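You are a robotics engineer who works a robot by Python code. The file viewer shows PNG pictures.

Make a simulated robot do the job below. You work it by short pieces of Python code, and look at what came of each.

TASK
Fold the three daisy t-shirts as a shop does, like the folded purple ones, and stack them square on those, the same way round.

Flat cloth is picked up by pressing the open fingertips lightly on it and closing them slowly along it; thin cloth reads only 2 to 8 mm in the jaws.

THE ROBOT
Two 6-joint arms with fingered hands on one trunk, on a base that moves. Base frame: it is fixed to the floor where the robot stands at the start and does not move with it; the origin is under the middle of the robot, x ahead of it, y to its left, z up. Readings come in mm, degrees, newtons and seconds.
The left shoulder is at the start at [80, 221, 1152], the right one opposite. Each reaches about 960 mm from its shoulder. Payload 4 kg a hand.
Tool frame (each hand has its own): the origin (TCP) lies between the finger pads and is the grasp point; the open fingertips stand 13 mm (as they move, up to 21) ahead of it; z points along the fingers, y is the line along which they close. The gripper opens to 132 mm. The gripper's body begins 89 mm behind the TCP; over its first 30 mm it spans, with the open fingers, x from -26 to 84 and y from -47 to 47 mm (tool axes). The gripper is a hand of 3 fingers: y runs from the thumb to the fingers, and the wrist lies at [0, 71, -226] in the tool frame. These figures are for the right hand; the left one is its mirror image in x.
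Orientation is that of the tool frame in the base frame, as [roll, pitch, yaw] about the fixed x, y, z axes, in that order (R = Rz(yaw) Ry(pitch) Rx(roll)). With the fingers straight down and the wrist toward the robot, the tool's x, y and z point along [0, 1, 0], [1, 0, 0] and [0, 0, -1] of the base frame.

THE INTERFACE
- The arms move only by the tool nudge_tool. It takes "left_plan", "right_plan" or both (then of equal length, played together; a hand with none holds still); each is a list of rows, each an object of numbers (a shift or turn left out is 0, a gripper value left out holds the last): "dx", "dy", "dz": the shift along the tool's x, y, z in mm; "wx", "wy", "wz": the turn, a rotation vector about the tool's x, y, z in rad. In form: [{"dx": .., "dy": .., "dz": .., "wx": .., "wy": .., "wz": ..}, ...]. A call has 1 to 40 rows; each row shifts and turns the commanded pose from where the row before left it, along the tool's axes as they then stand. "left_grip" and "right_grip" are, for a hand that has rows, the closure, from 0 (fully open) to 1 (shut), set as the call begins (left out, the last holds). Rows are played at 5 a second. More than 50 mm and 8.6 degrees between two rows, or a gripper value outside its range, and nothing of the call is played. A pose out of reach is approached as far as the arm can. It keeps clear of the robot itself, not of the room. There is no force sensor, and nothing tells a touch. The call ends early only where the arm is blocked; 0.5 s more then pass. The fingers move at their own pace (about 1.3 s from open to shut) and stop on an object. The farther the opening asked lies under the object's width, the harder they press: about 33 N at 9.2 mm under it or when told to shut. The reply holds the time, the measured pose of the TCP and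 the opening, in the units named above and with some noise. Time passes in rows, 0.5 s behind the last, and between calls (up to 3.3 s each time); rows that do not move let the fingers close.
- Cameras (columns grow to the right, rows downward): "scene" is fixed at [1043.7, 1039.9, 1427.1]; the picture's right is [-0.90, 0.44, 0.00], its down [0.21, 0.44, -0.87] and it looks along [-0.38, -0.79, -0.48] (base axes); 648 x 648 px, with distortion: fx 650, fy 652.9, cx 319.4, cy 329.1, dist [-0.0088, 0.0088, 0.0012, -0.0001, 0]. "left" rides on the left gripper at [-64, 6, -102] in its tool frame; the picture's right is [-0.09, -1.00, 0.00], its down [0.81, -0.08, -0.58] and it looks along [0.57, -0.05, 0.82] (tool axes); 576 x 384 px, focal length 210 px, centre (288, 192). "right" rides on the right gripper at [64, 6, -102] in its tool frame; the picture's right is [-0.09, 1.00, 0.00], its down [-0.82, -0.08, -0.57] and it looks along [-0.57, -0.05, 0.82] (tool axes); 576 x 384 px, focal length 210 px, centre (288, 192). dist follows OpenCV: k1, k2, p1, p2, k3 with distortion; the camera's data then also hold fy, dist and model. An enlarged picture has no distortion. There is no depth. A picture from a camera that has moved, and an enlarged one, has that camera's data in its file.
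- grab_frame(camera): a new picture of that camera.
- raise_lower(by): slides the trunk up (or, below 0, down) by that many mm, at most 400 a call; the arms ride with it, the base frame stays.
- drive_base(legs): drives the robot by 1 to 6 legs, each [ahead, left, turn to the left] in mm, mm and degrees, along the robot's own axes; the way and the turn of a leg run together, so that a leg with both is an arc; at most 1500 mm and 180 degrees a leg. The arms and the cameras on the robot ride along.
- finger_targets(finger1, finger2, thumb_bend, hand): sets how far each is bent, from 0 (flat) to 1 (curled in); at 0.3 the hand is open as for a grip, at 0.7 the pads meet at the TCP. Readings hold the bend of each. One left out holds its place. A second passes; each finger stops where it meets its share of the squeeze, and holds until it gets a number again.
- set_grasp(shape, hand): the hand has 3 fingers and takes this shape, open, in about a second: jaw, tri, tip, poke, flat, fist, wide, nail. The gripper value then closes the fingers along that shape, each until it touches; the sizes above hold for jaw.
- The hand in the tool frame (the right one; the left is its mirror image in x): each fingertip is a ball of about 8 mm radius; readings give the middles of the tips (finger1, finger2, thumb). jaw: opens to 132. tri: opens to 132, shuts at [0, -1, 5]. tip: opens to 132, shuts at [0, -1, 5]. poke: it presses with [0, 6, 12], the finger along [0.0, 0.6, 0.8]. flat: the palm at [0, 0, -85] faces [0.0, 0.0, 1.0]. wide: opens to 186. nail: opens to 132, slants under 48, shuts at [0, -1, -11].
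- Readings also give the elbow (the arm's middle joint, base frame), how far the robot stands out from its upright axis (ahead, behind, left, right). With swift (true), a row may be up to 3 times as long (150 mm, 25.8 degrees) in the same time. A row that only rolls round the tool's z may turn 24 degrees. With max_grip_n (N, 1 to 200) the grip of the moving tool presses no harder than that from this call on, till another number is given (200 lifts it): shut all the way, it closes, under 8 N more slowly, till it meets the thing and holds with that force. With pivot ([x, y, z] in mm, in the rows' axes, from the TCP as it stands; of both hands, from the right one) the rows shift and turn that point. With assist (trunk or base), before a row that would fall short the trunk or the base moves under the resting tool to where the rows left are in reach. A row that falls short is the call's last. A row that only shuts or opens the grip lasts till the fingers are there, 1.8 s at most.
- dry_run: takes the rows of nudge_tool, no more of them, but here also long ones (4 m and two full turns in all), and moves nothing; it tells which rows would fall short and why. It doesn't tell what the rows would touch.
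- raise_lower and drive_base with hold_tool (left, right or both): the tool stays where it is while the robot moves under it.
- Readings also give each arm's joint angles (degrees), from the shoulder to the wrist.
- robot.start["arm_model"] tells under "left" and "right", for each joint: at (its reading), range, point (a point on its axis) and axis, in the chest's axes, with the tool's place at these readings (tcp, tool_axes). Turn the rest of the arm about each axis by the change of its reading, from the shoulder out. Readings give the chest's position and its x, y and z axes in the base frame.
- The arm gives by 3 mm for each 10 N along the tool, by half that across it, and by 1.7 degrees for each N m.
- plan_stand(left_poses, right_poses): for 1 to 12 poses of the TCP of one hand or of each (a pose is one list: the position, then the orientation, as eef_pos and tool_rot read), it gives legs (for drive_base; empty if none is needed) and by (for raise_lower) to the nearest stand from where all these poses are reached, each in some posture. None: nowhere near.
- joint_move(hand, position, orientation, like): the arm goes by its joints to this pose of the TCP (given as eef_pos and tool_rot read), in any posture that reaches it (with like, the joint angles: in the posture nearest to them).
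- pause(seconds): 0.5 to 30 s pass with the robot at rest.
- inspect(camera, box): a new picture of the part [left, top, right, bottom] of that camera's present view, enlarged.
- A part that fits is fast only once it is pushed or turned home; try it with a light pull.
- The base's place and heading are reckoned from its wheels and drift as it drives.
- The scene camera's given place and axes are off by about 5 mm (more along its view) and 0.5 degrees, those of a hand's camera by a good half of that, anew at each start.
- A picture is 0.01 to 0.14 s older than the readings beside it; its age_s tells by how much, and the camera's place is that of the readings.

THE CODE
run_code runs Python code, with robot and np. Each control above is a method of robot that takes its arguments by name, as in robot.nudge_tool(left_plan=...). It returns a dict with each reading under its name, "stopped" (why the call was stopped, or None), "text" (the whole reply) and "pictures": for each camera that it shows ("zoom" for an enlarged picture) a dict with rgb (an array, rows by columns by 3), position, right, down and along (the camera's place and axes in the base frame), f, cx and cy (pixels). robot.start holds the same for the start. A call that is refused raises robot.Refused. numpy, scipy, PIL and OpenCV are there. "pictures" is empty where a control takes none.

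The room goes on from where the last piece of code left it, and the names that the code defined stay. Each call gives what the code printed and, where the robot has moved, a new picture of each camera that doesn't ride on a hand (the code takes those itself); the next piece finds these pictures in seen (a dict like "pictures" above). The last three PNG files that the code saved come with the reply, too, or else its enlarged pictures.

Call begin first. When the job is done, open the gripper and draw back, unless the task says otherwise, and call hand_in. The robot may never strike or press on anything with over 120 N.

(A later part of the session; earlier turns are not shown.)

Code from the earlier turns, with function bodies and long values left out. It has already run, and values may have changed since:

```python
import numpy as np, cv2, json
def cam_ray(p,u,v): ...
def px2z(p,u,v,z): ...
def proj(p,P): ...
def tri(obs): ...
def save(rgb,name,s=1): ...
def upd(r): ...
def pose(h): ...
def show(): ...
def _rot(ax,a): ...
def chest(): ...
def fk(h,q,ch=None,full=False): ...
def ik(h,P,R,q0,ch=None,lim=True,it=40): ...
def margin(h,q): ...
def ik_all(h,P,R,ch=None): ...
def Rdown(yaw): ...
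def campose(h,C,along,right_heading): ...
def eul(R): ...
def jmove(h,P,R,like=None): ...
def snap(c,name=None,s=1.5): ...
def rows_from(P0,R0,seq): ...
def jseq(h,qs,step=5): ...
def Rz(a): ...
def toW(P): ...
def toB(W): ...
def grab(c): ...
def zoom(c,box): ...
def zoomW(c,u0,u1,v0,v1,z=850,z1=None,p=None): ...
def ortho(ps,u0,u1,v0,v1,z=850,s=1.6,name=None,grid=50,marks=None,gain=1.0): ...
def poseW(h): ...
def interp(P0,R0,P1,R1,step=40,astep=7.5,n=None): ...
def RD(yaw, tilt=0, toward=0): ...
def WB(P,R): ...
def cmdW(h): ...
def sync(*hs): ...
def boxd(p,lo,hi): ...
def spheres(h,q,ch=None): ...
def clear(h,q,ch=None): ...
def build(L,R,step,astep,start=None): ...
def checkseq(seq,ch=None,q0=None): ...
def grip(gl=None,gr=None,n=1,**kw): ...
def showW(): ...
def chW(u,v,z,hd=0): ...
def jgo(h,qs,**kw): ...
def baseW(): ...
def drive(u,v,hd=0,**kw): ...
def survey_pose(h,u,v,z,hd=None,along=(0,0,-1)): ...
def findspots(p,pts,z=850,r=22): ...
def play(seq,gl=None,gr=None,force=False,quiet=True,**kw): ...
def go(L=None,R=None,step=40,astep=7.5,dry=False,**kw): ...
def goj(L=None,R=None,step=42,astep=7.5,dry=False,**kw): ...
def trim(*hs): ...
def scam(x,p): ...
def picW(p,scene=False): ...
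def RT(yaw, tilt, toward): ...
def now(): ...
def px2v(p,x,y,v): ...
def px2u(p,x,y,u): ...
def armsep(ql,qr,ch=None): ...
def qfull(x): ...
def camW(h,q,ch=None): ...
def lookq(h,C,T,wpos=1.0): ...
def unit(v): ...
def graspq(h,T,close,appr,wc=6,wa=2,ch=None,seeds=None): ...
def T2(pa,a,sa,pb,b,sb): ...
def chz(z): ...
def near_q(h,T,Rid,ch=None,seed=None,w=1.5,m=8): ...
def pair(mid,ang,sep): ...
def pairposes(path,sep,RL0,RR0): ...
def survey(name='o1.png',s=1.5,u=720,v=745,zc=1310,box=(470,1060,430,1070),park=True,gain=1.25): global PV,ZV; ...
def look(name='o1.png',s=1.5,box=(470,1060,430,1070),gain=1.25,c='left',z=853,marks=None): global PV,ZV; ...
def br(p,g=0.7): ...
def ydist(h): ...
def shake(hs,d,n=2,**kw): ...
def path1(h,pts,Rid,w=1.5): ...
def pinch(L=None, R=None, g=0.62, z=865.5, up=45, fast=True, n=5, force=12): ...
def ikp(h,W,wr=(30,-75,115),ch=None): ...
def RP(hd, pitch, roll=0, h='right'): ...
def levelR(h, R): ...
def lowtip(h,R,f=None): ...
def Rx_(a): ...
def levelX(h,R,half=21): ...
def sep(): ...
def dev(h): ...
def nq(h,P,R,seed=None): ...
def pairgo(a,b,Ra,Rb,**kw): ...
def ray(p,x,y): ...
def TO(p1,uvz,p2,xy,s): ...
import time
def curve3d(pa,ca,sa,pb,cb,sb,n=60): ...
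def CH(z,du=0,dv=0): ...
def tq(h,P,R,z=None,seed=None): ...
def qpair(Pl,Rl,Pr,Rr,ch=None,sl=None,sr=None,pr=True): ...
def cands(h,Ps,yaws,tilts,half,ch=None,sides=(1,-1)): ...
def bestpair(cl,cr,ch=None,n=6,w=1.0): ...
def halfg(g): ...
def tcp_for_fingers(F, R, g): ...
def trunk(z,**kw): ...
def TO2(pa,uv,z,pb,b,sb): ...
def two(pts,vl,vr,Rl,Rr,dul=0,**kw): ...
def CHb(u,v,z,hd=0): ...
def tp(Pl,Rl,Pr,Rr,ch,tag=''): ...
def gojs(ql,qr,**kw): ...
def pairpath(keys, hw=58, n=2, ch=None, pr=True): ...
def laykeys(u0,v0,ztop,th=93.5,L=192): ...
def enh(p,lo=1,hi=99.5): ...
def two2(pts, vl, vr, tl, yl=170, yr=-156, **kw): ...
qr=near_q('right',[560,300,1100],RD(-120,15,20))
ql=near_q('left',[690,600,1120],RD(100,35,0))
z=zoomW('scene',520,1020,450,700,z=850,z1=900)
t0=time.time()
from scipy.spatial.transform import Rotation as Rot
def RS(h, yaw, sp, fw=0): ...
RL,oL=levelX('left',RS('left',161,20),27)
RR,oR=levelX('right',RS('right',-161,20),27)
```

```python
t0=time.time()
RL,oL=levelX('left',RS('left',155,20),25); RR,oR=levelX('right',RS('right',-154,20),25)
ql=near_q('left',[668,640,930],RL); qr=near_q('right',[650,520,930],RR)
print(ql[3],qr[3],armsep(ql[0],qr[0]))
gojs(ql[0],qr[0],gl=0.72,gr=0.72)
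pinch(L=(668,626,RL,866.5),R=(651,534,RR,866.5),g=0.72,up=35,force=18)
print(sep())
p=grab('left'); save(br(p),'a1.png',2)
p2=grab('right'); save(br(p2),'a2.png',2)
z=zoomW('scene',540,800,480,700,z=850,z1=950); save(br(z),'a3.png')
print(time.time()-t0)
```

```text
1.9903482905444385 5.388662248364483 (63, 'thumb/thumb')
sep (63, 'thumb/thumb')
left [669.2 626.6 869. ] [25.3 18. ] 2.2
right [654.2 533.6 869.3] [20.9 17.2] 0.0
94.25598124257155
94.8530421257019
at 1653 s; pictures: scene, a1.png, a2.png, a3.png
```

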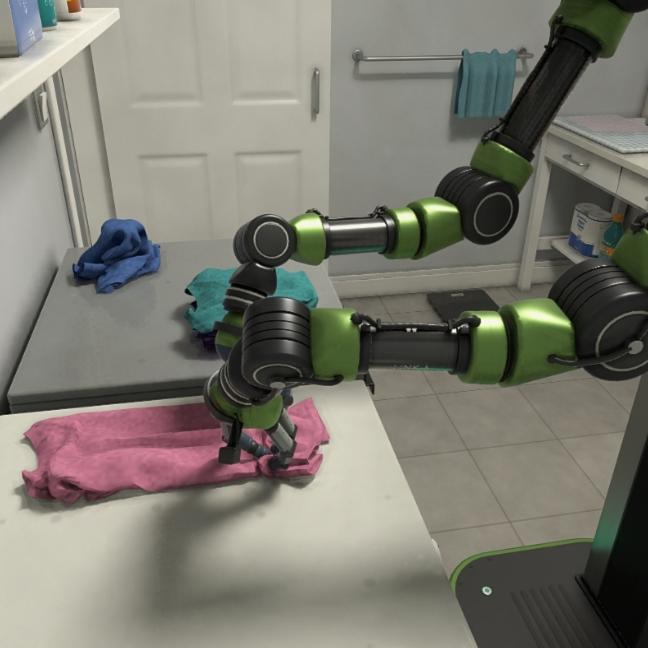

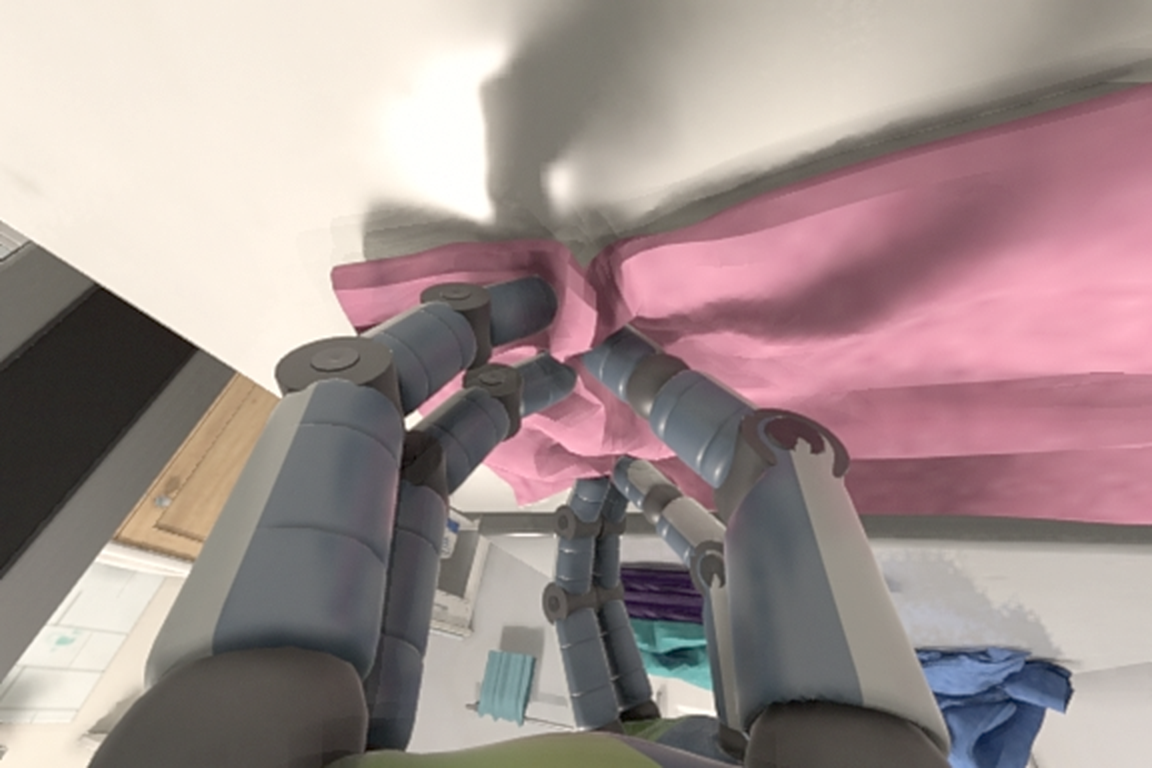

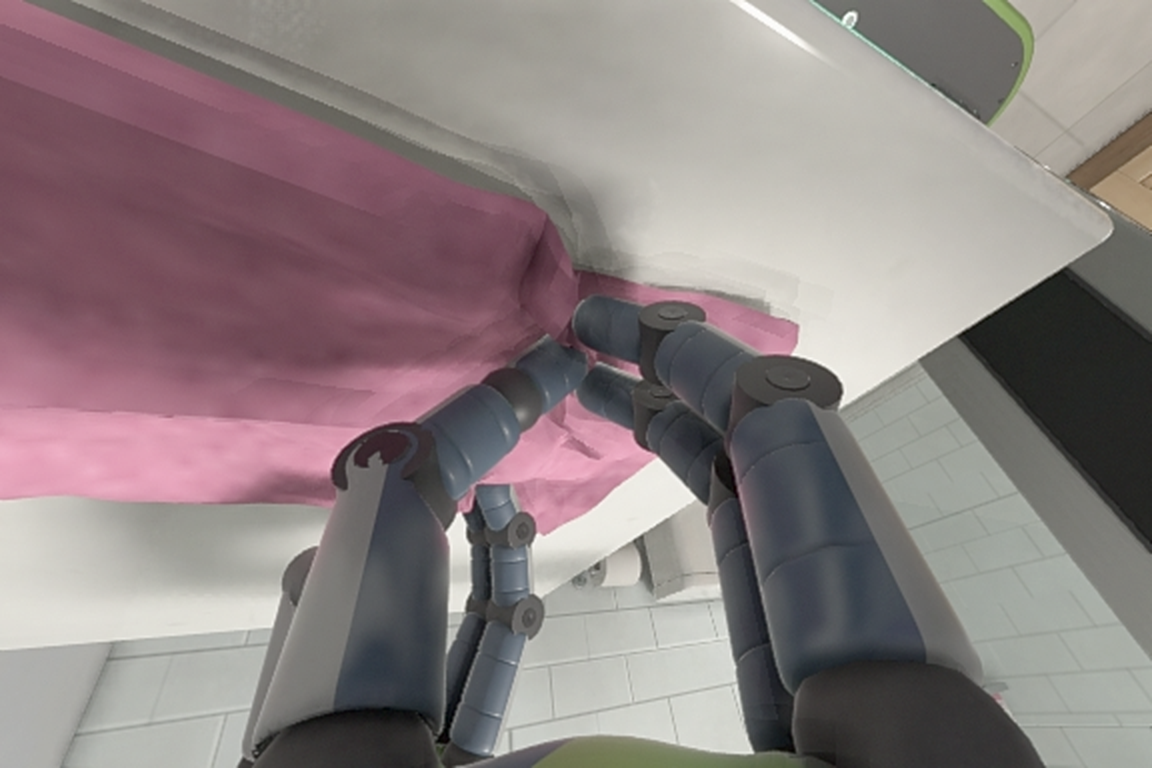

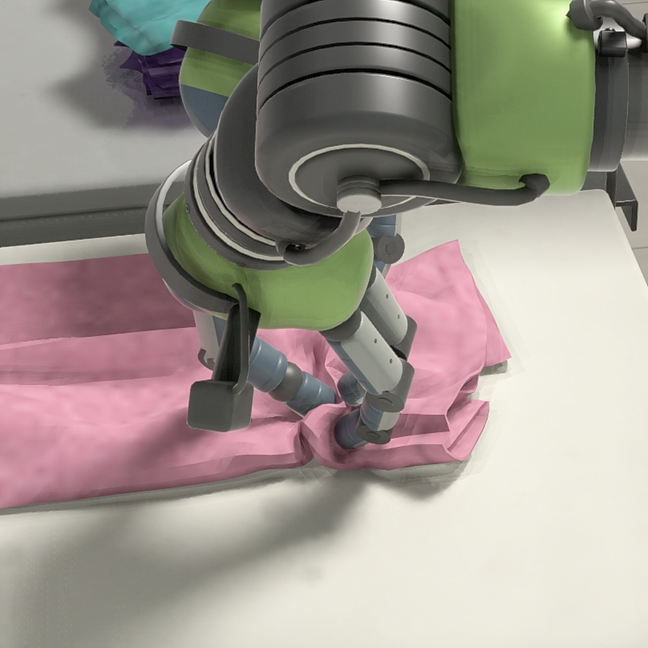

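```python
t0=time.time()
def pr2(pts,fw=0,yl=155,yr=-154,sp=20,**kw):
    # pts: (u,vc,z,hw[,du_left])
    if np.isscalar(fw): fw=[fw]*len(pts)
    L=[];R=[]
    for q,f in zip(pts,fw):
        du=q[4] if len(q)>4 else 0
        Rf=Rot.from_euler('y',-f,degrees=True).as_matrix()
        L.append(([q[0]+du,q[1]+q[3],q[2]],Rf@RL)); R.append(([q[0],q[1]-q[3],q[2]],Rf@RR))
    return go(L=L,R=R,**kw)
pts=[(662,578,905,52,8),(695,576,955,56,2)]
if pr2(pts,fw=[0,0],dry=True): pr2(pts,fw=[0,0],step=25)
print(ydist('left'),ydist('right'))
p=grab('left'); save(br(p),'a1.png',2)
p2=grab('right'); save(br(p2),'a2.png',2)
z=zoomW('scene',560,900,480,700,z=850,z1=970); save(br(z),'a3.png')
print(time.time()-t0)
```

```text
True {'left': {'n': 4, 'err': 0.0, 'margin': (5, 3), 'clear': (65, 'thumb/tops'), 'q': [-6, 31, 0, 72, 28, -77, 167]}, 'right': {'n': 4, 'err': 0.0, 'margin': (3, 3), 'clear': (65, 'thumb/tops'), 'q': [-9, 32, 0, 71, 27, -75, 169]}}
[16.4 11.9] [10.   4.8]
84.76749777793884
at 1656 s; pictures: scene, a1.png, a2.png, a3.png
```

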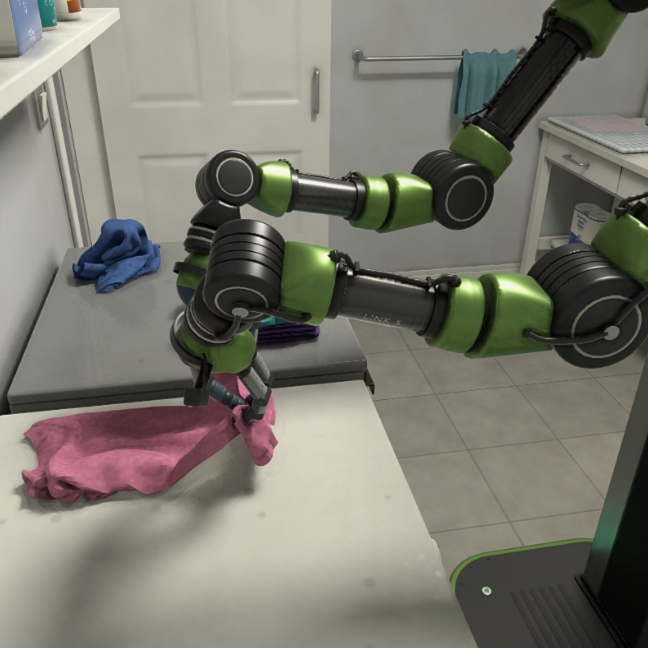

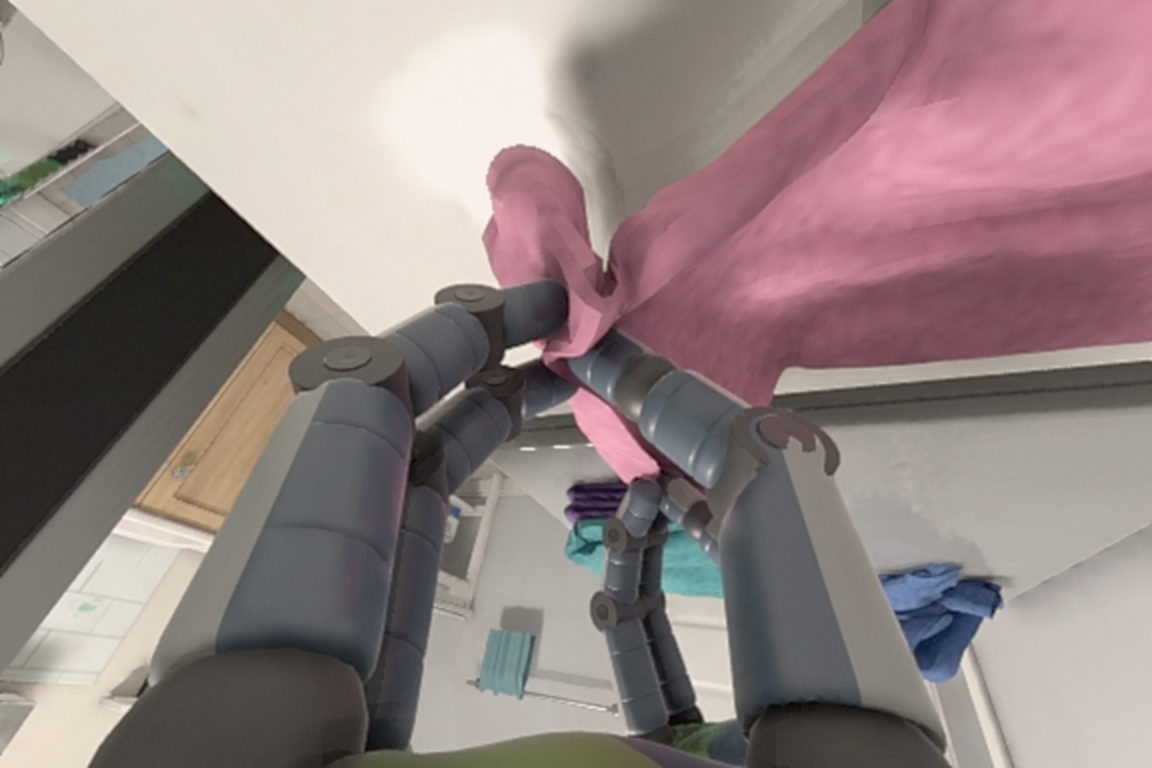

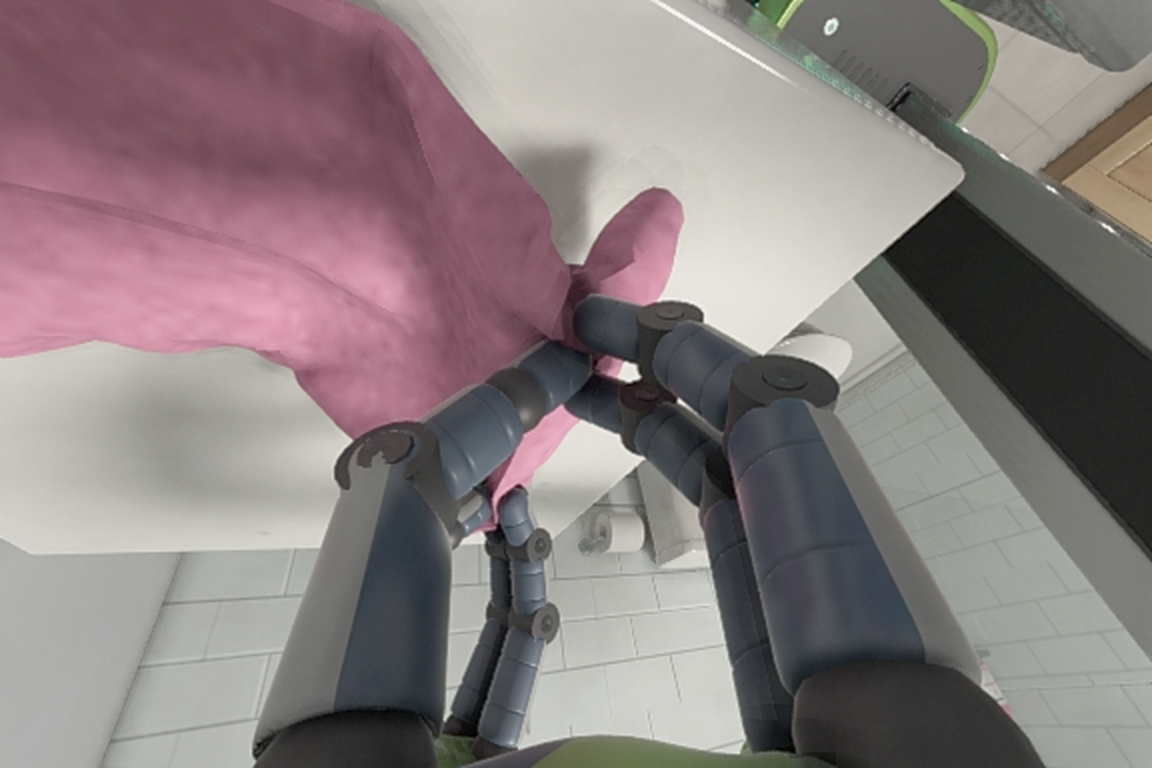

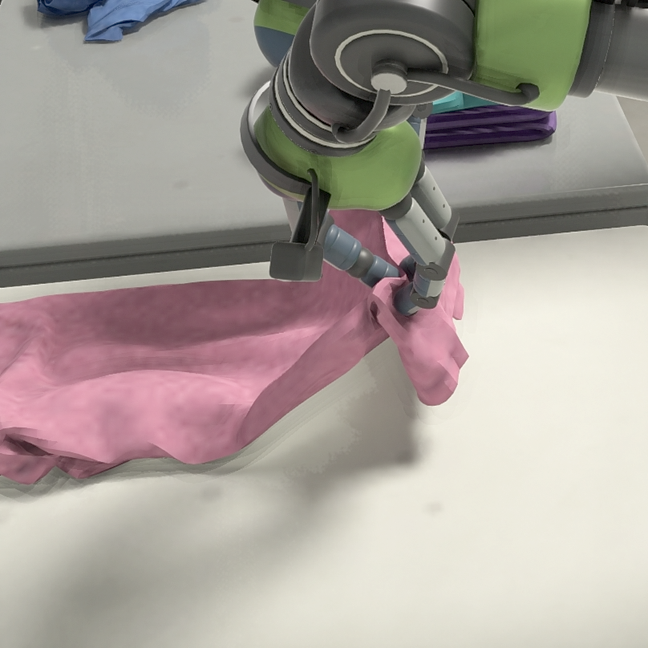

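```python
t0=time.time()
pts=[(708,576,945,56,0),(695,576,918,56,0),(665,575,902,56,0),(632,574,890,56,0)]
fw=[36,38,38,36]
if pr2(pts,fw=fw,dry=True): pr2(pts,fw=fw,step=25)
print(ydist('left'),ydist('right'))
p=grab('left'); save(br(p),'a1.png',2)
p2=grab('right'); save(br(p2),'a2.png',2)
z=zoomW('scene',560,900,480,700,z=850,z1=970); save(br(z),'a3.png')
print(time.time()-t0)
```

```text
True {'left': {'n': 8, 'err': 0.0, 'margin': (7, 0), 'clear': (49, 'fing/tops'), 'q': [-9, -1, 0, 99, 35, -40, 144]}, 'right': {'n': 8, 'err': 0.0, 'margin': (5, 0), 'clear': (50, 'fing/tops'), 'q': [-13, 0, 0, 98, 30, -38, 149]}}
[16.1 11.6] [10.   4.5]
73.69914698600769
at 1659 s; pictures: scene, a1.png, a2.png, a3.png
```

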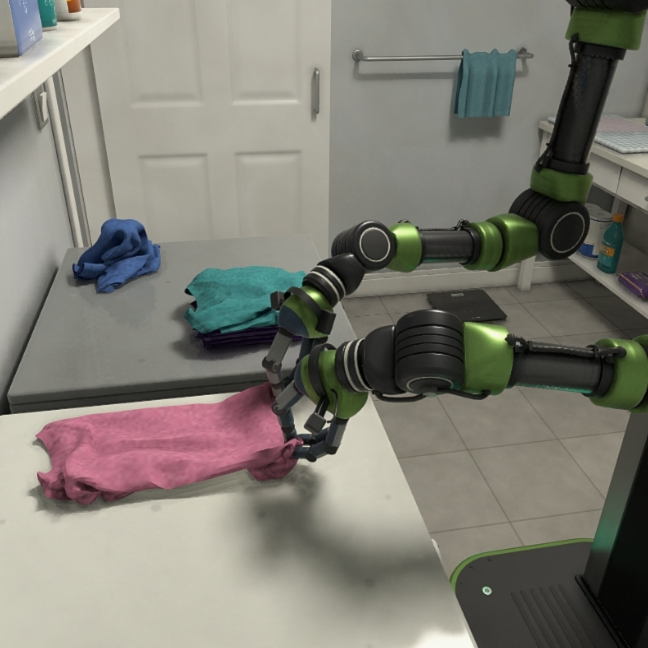

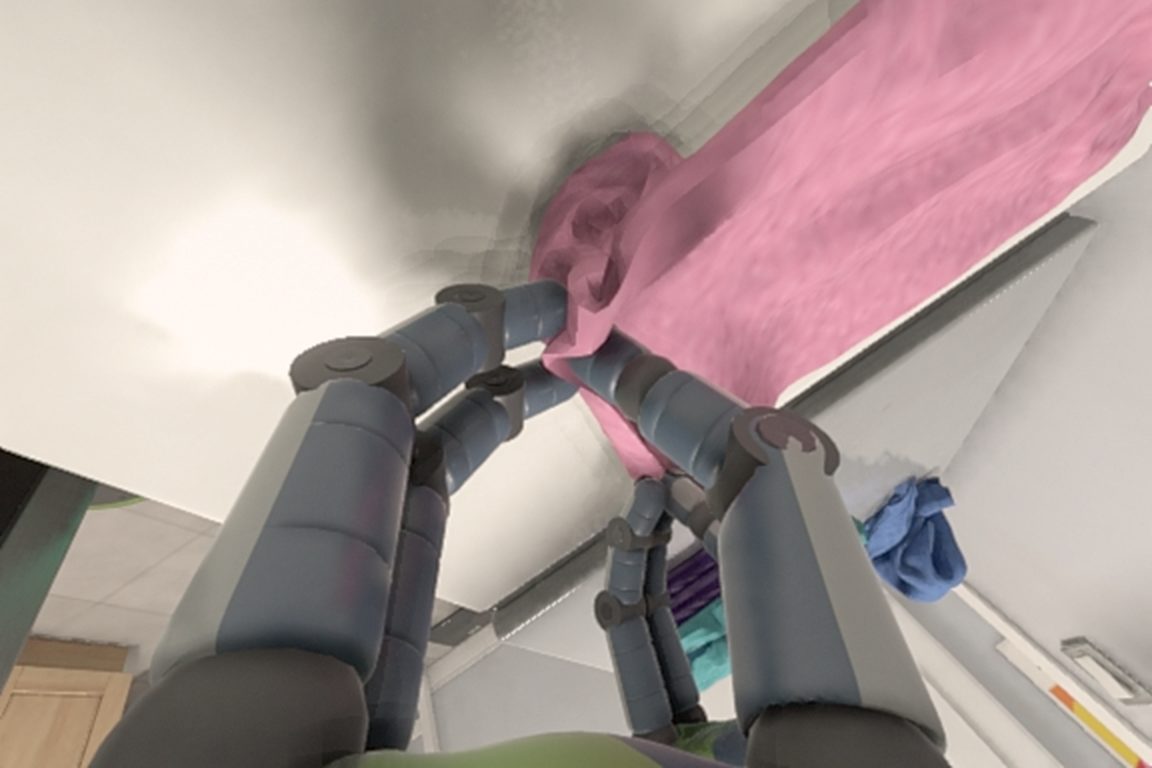

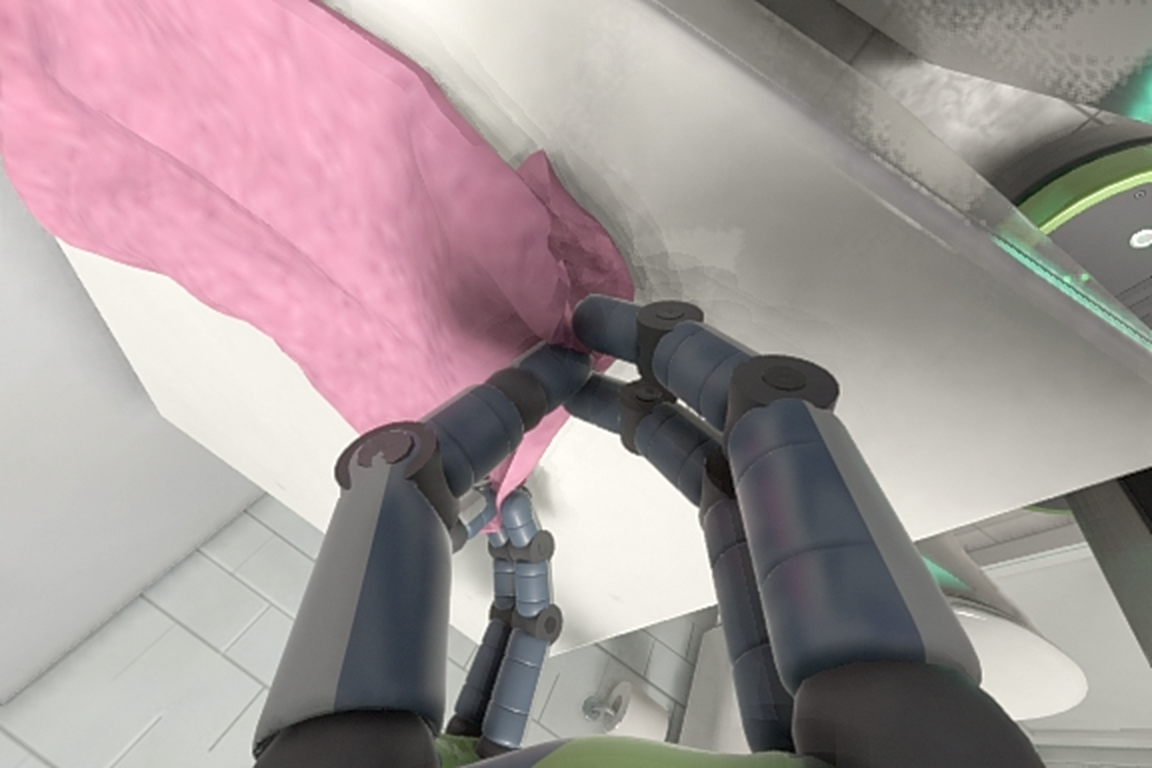

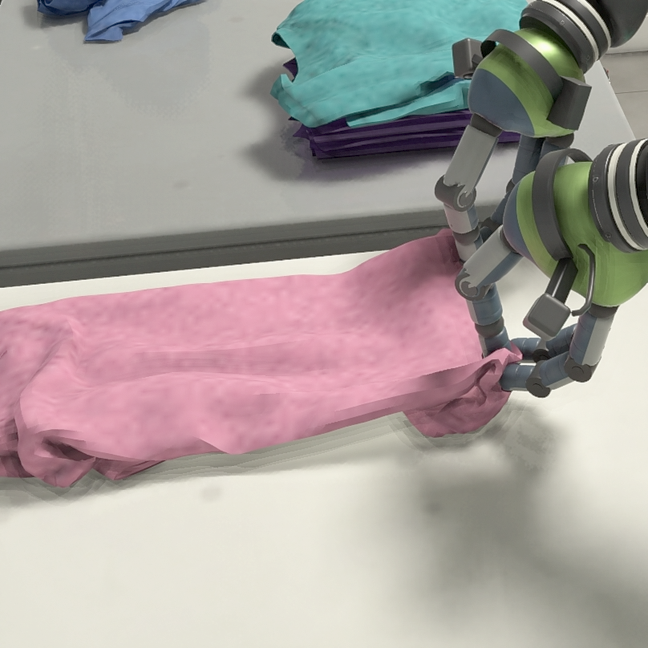

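```python
t0=time.time()
pr2([(630,574,884,56,0)],fw=[30])
grip(gl=0.72,gr=0.72,n=3)
pr2([(618,574,912,60,0),(640,574,960,62,0),(740,574,985,64,0)],fw=[28,15,5])
p=grab('left'); save(br(p),'a1.png',2)
p2=grab('right'); save(br(p2),'a2.png',2)
z=zoomW('scene',560,1000,480,700,z=850,z1=930); save(br(z),'a3.png')
print(time.time()-t0)
```

```text
58.63696312904358
at 1664 s; pictures: scene, a1.png, a2.png, a3.png
```

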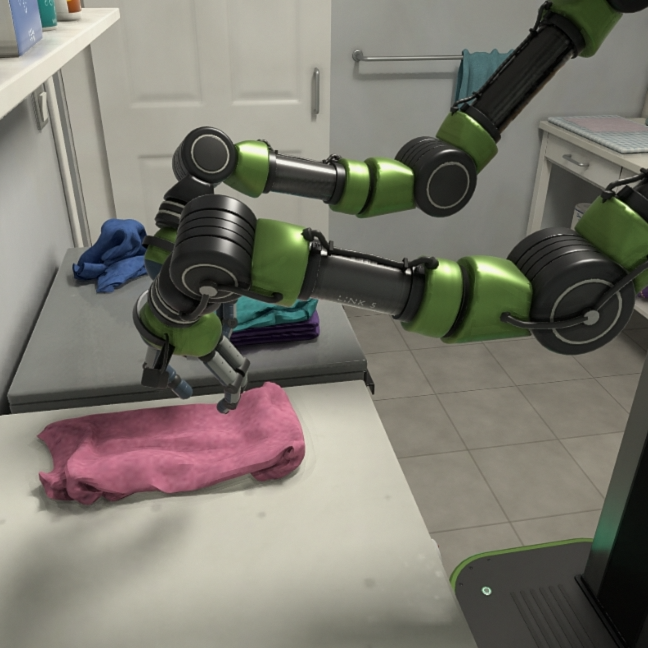

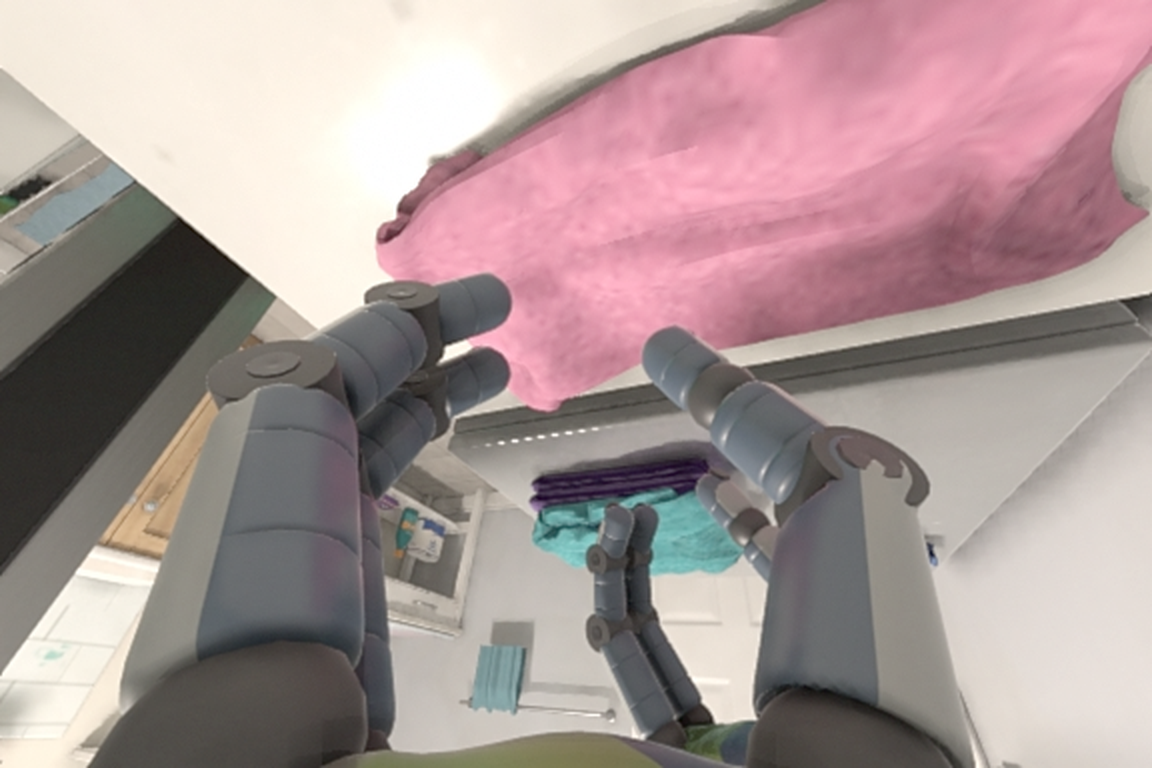

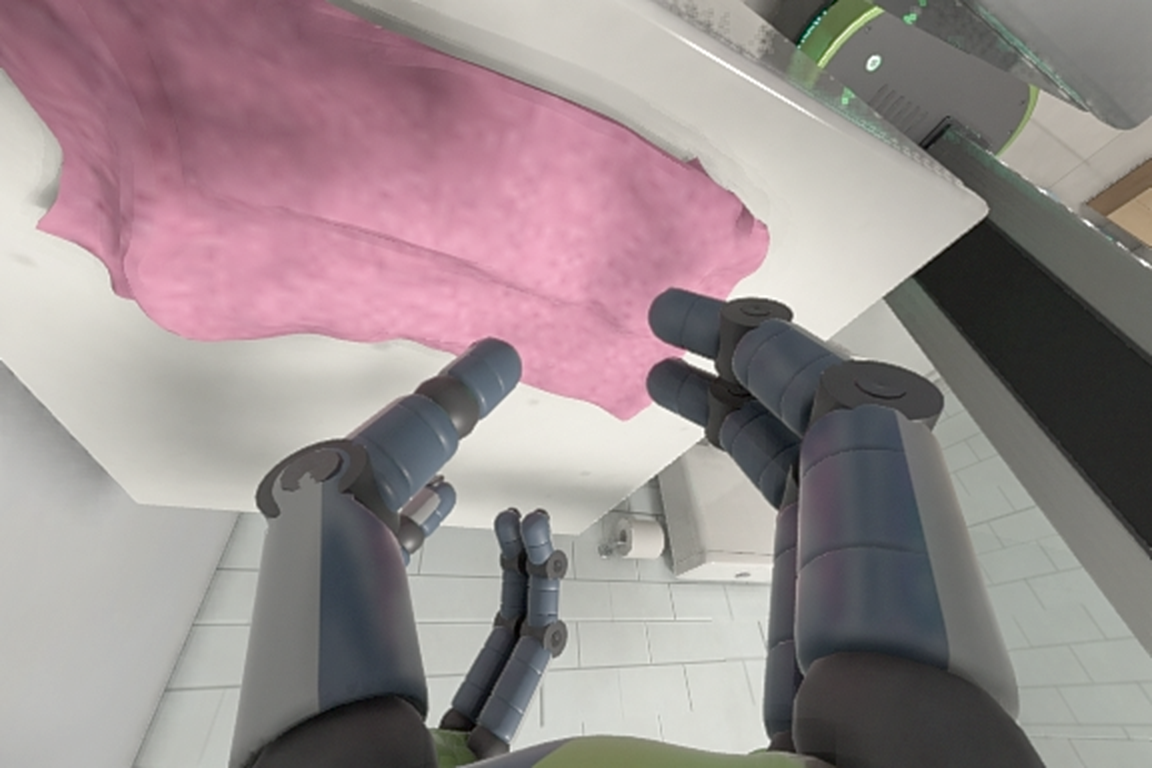

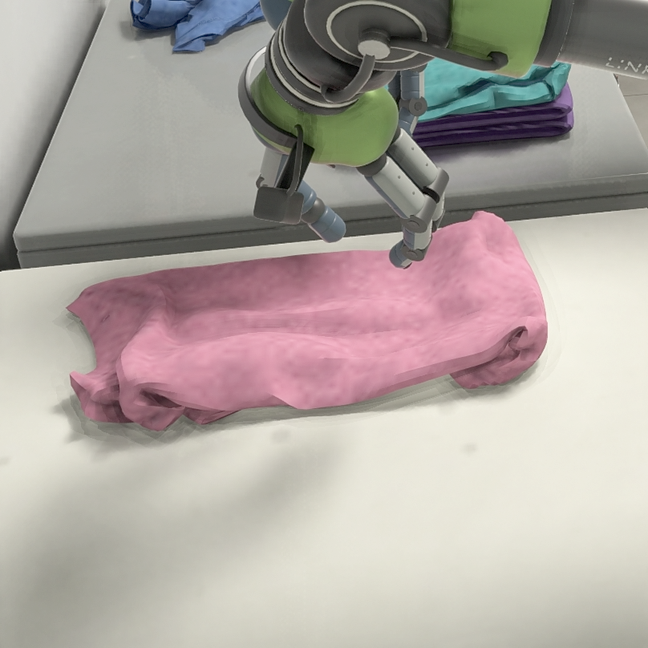

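```python
o=ortho([p],560,1020,440,720,z=868,s=2,name='a1.png')
o=ortho([p2],560,1020,440,720,z=868,s=2,name='a2.png')
print('hem L',np.round(px2z(z,452,378,856)),np.round(px2z(p,478/2,153/2,860)),'hem R',np.round(px2z(p2,697/2,158/2,858)))
```

```text
hem L [690. 651. 856.] [692. 662. 860.] hem R [681. 486. 858.]
at 1664 s; pictures: a1.png, a2.png
```

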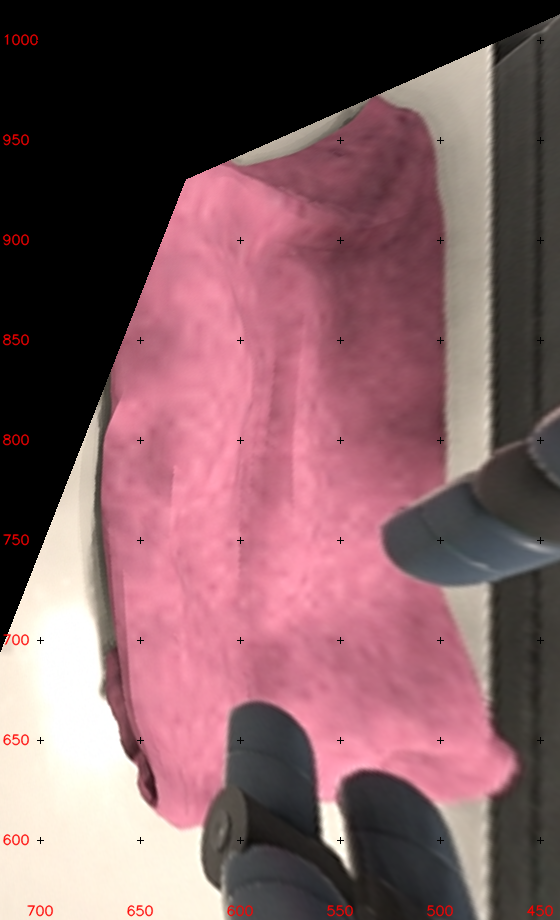

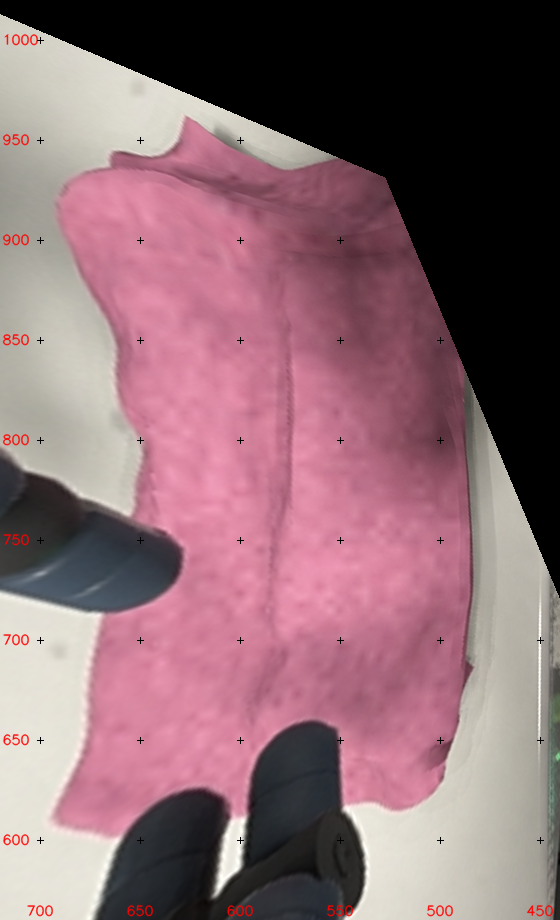

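```python
t0=time.time()
pinch(L=(745,636,RL,867),R=(745,524,RR,867),g=0.72,up=40,force=20)
pr2([(738,580,915,57,0)],fw=[2])
print(ydist('left'),ydist('right'))
p=grab('left'); save(br(p),'a1.png',2)
p2=grab('right'); save(br(p2),'a2.png',2)
z=zoomW('scene',560,1000,480,700,z=850,z1=930); save(br(z),'a3.png')
print(time.time()-t0)
```

```text
left [747.1 636.  870.3] [17.5 16.6] 0.3
right [749.9 523.5 869.9] [22.9 17. ] 0.0
[11.8  5.9] [14.  10.1]
71.98777437210083
at 1670 s; pictures: scene, a1.png, a2.png, a3.png
```

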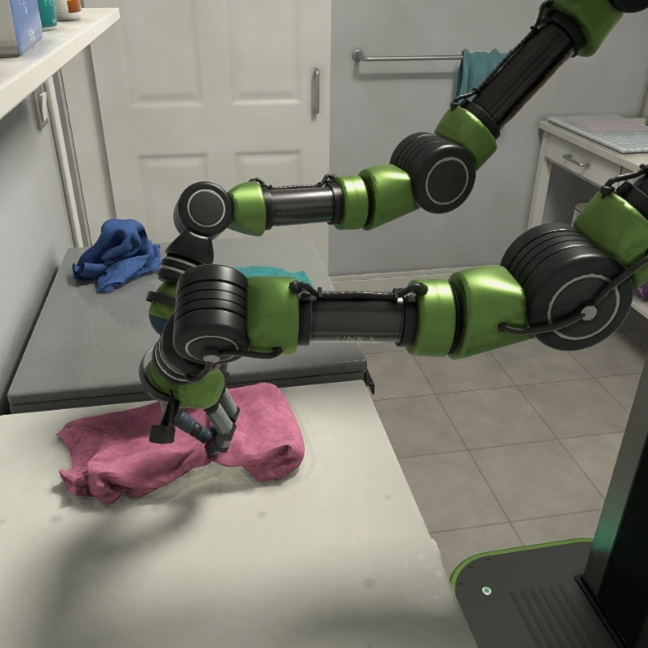

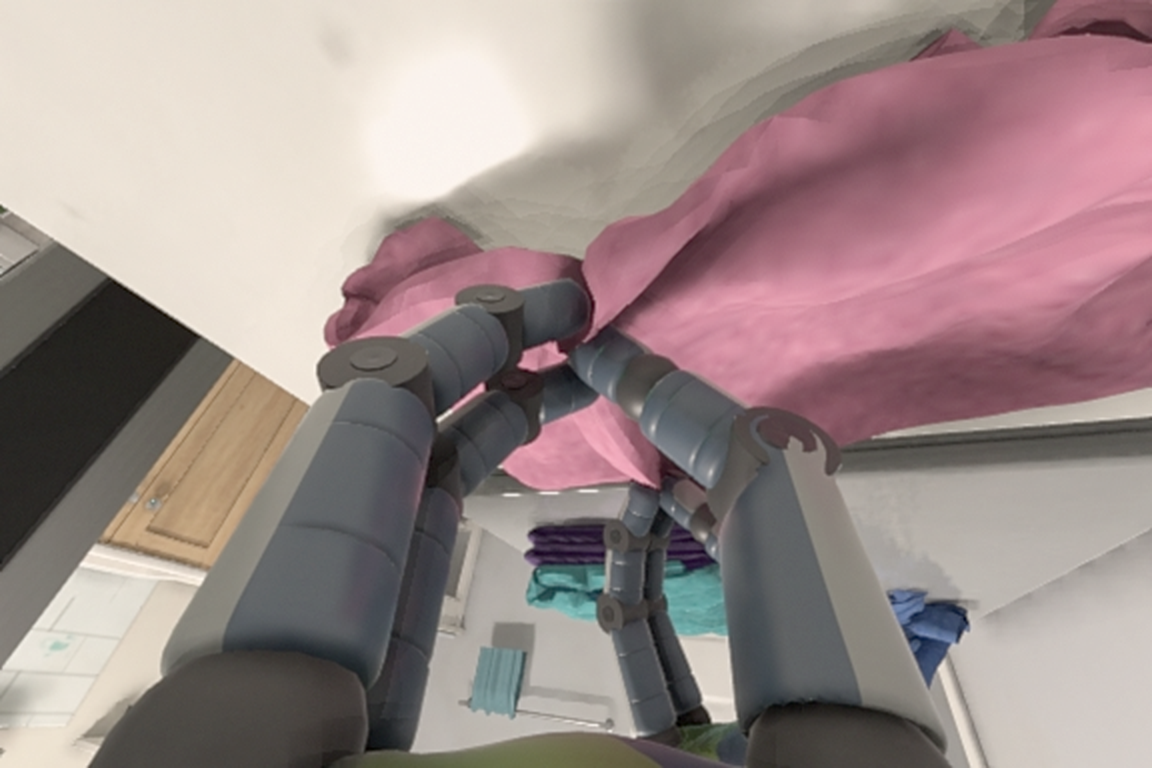

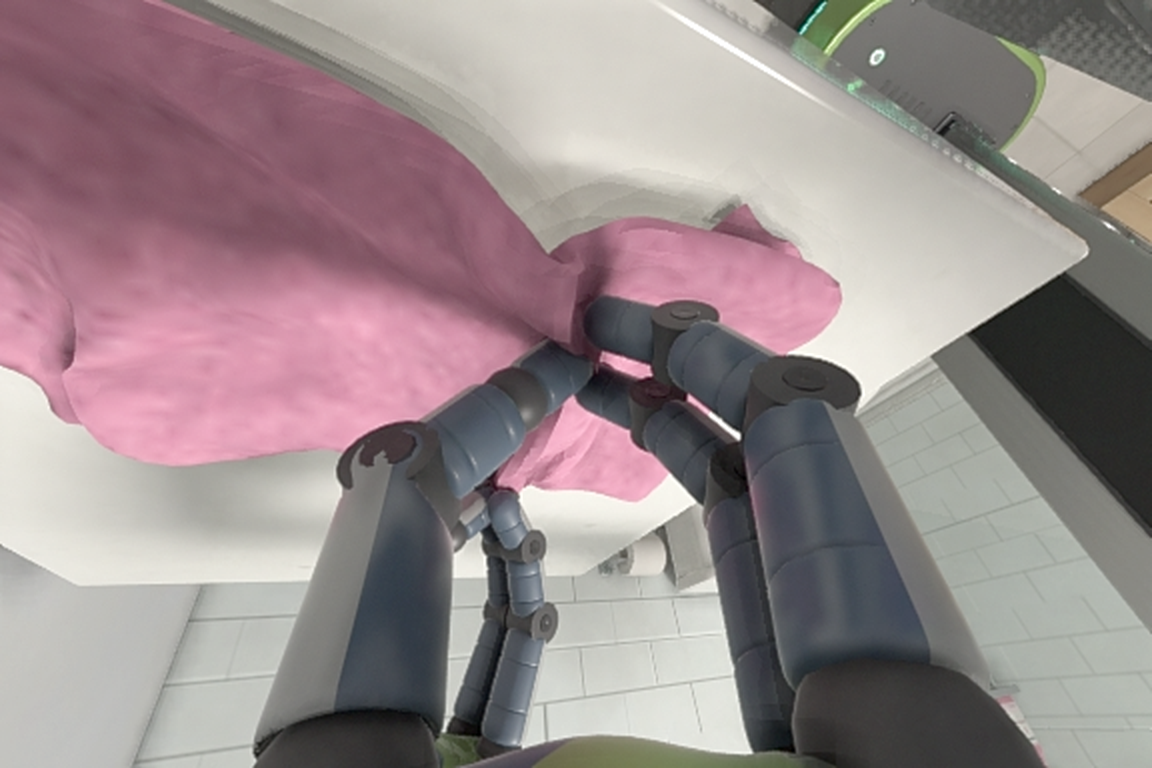

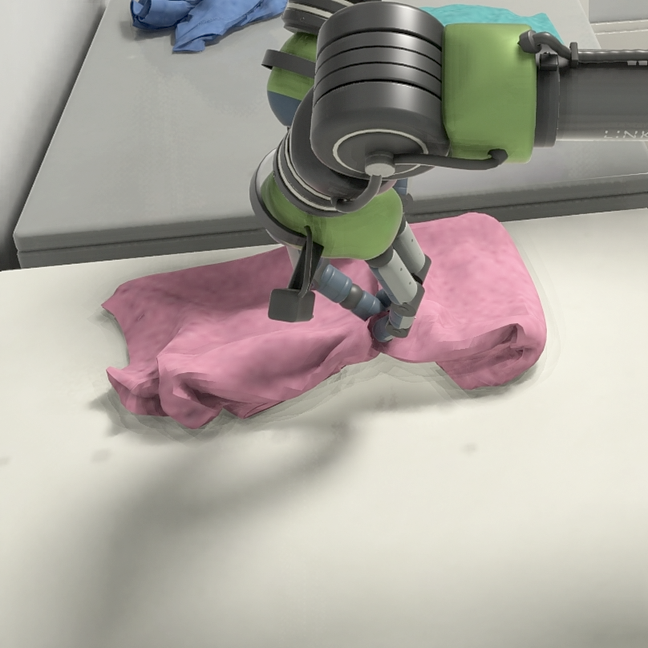

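```python
t0=time.time()
pts=[(690,579,950,57,0),(630,577,962,57,0),(578,575,948,57,0)]
fw=[6,14,22]
if pr2(pts,fw=fw,dry=True): pr2(pts,fw=fw,step=25)
print(ydist('left'),ydist('right'))
p=grab('left'); save(br(p),'a1.png',2)
p2=grab('right'); save(br(p2),'a2.png',2)
z=zoomW('scene',500,860,480,700,z=850,z1=960); save(br(z),'a3.png')
print(time.time()-t0)
```

```text
True {'left': {'n': 6, 'err': 0.1, 'margin': (6, 2), 'clear': (115, 'thumb/tops'), 'q': [-9, 0, 0, 112, 25, -64, 163]}, 'right': {'n': 6, 'err': 0.0, 'margin': (4, 2), 'clear': (115, 'thumb/tops'), 'q': [-13, 1, 0, 111, 22, -63, 166]}}
[11.8  5.9] [14.  10.1]
60.744234561920166
at 1673 s; pictures: scene, a1.png, a2.png, a3.png
```

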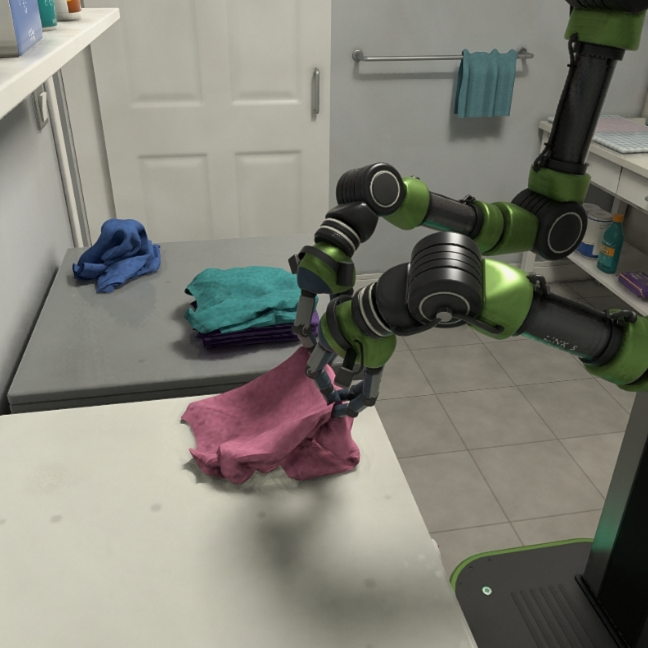

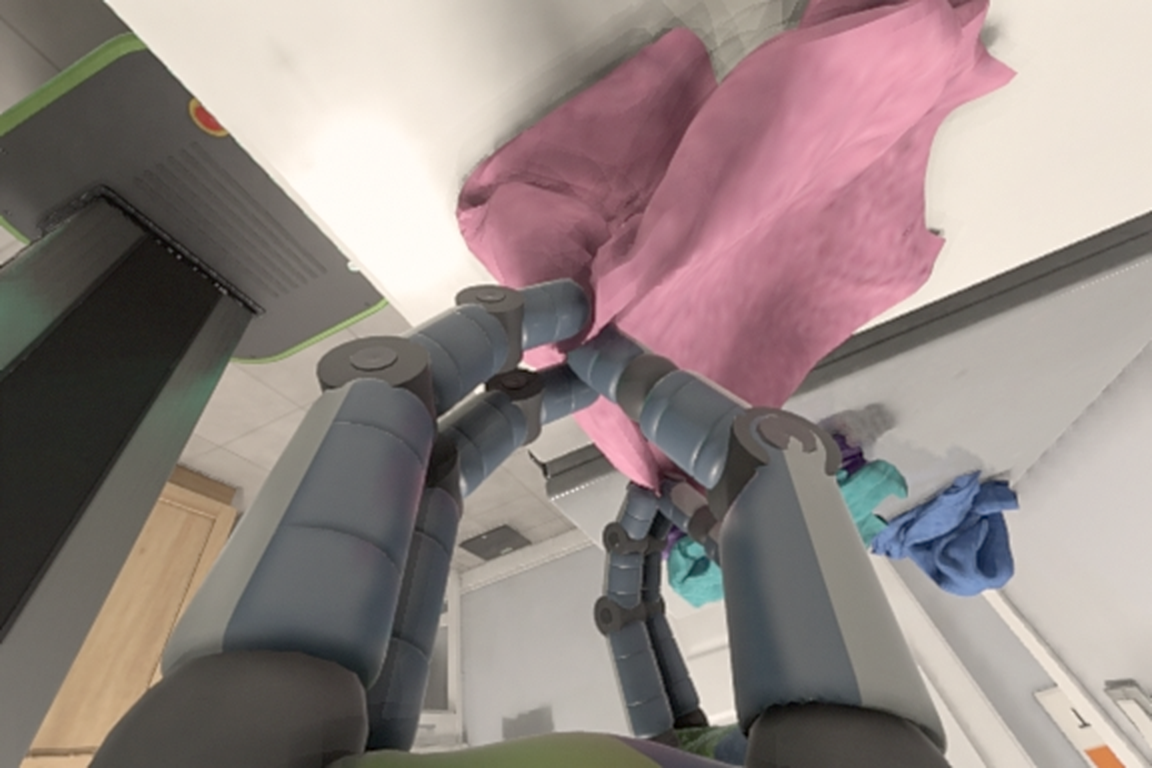

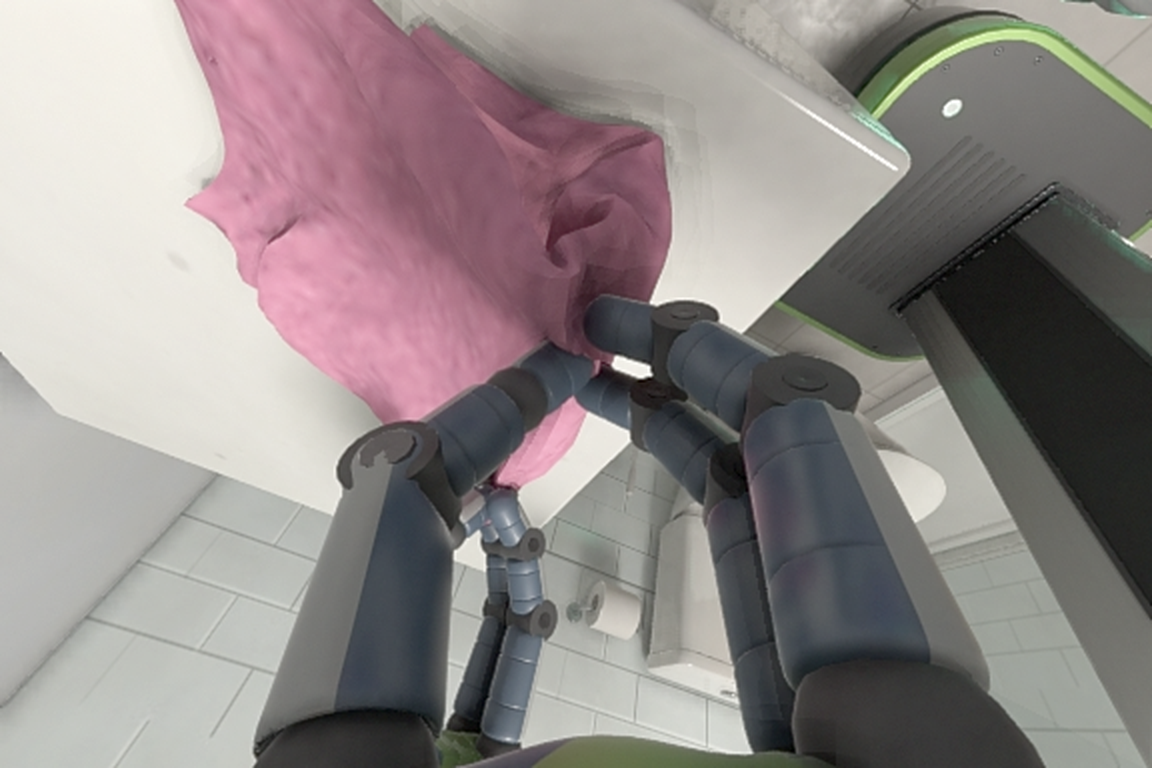

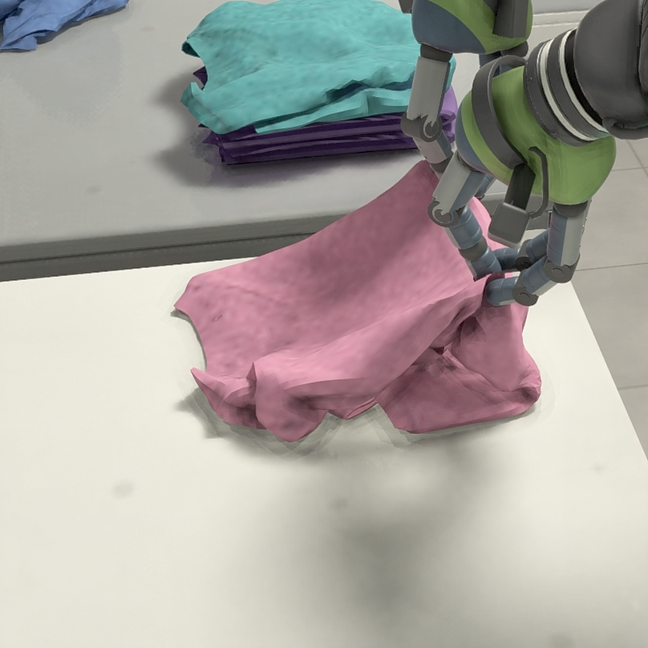

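```python
t0=time.time()
print(np.round(px2z(z,398,430,856)),np.round(px2z(z,540,400,860)),np.round(px2z(z,175,310,865)))
pts=[(615,575,985,57,0),(665,575,1020,57,0),(700,575,1030,57,0)]
fw=[22,22,22]
if pr2(pts,fw=fw,dry=True): pr2(pts,fw=fw,step=25)
print(ydist('left'),ydist('right'))
p=grab('left'); save(br(p),'a1.png',2)
p2=grab('right'); save(br(p2),'a2.png',2)
z=zoomW('scene',560,860,480,700,z=850,z1=1030); save(br(z),'a3.png')
print(time.time()-t0)
```

```text
[642. 665. 856.] [550. 658. 860.] [778. 528. 865.]
True {'left': {'n': 5, 'err': 0.0, 'margin': (7, 2), 'clear': (139, 'fing/tops'), 'q': [-7, 22, 0, 97, 26, -71, 164]}, 'right': {'n': 5, 'err': 0.0, 'margin': (5, 1), 'clear': (139, 'fing/tops'), 'q': [-10, 23, 0, 96, 24, -70, 166]}}
[11.8  4.7] [14.  10.1]
42.62220883369446
at 1676 s; pictures: scene, a1.png, a2.png, a3.png
```

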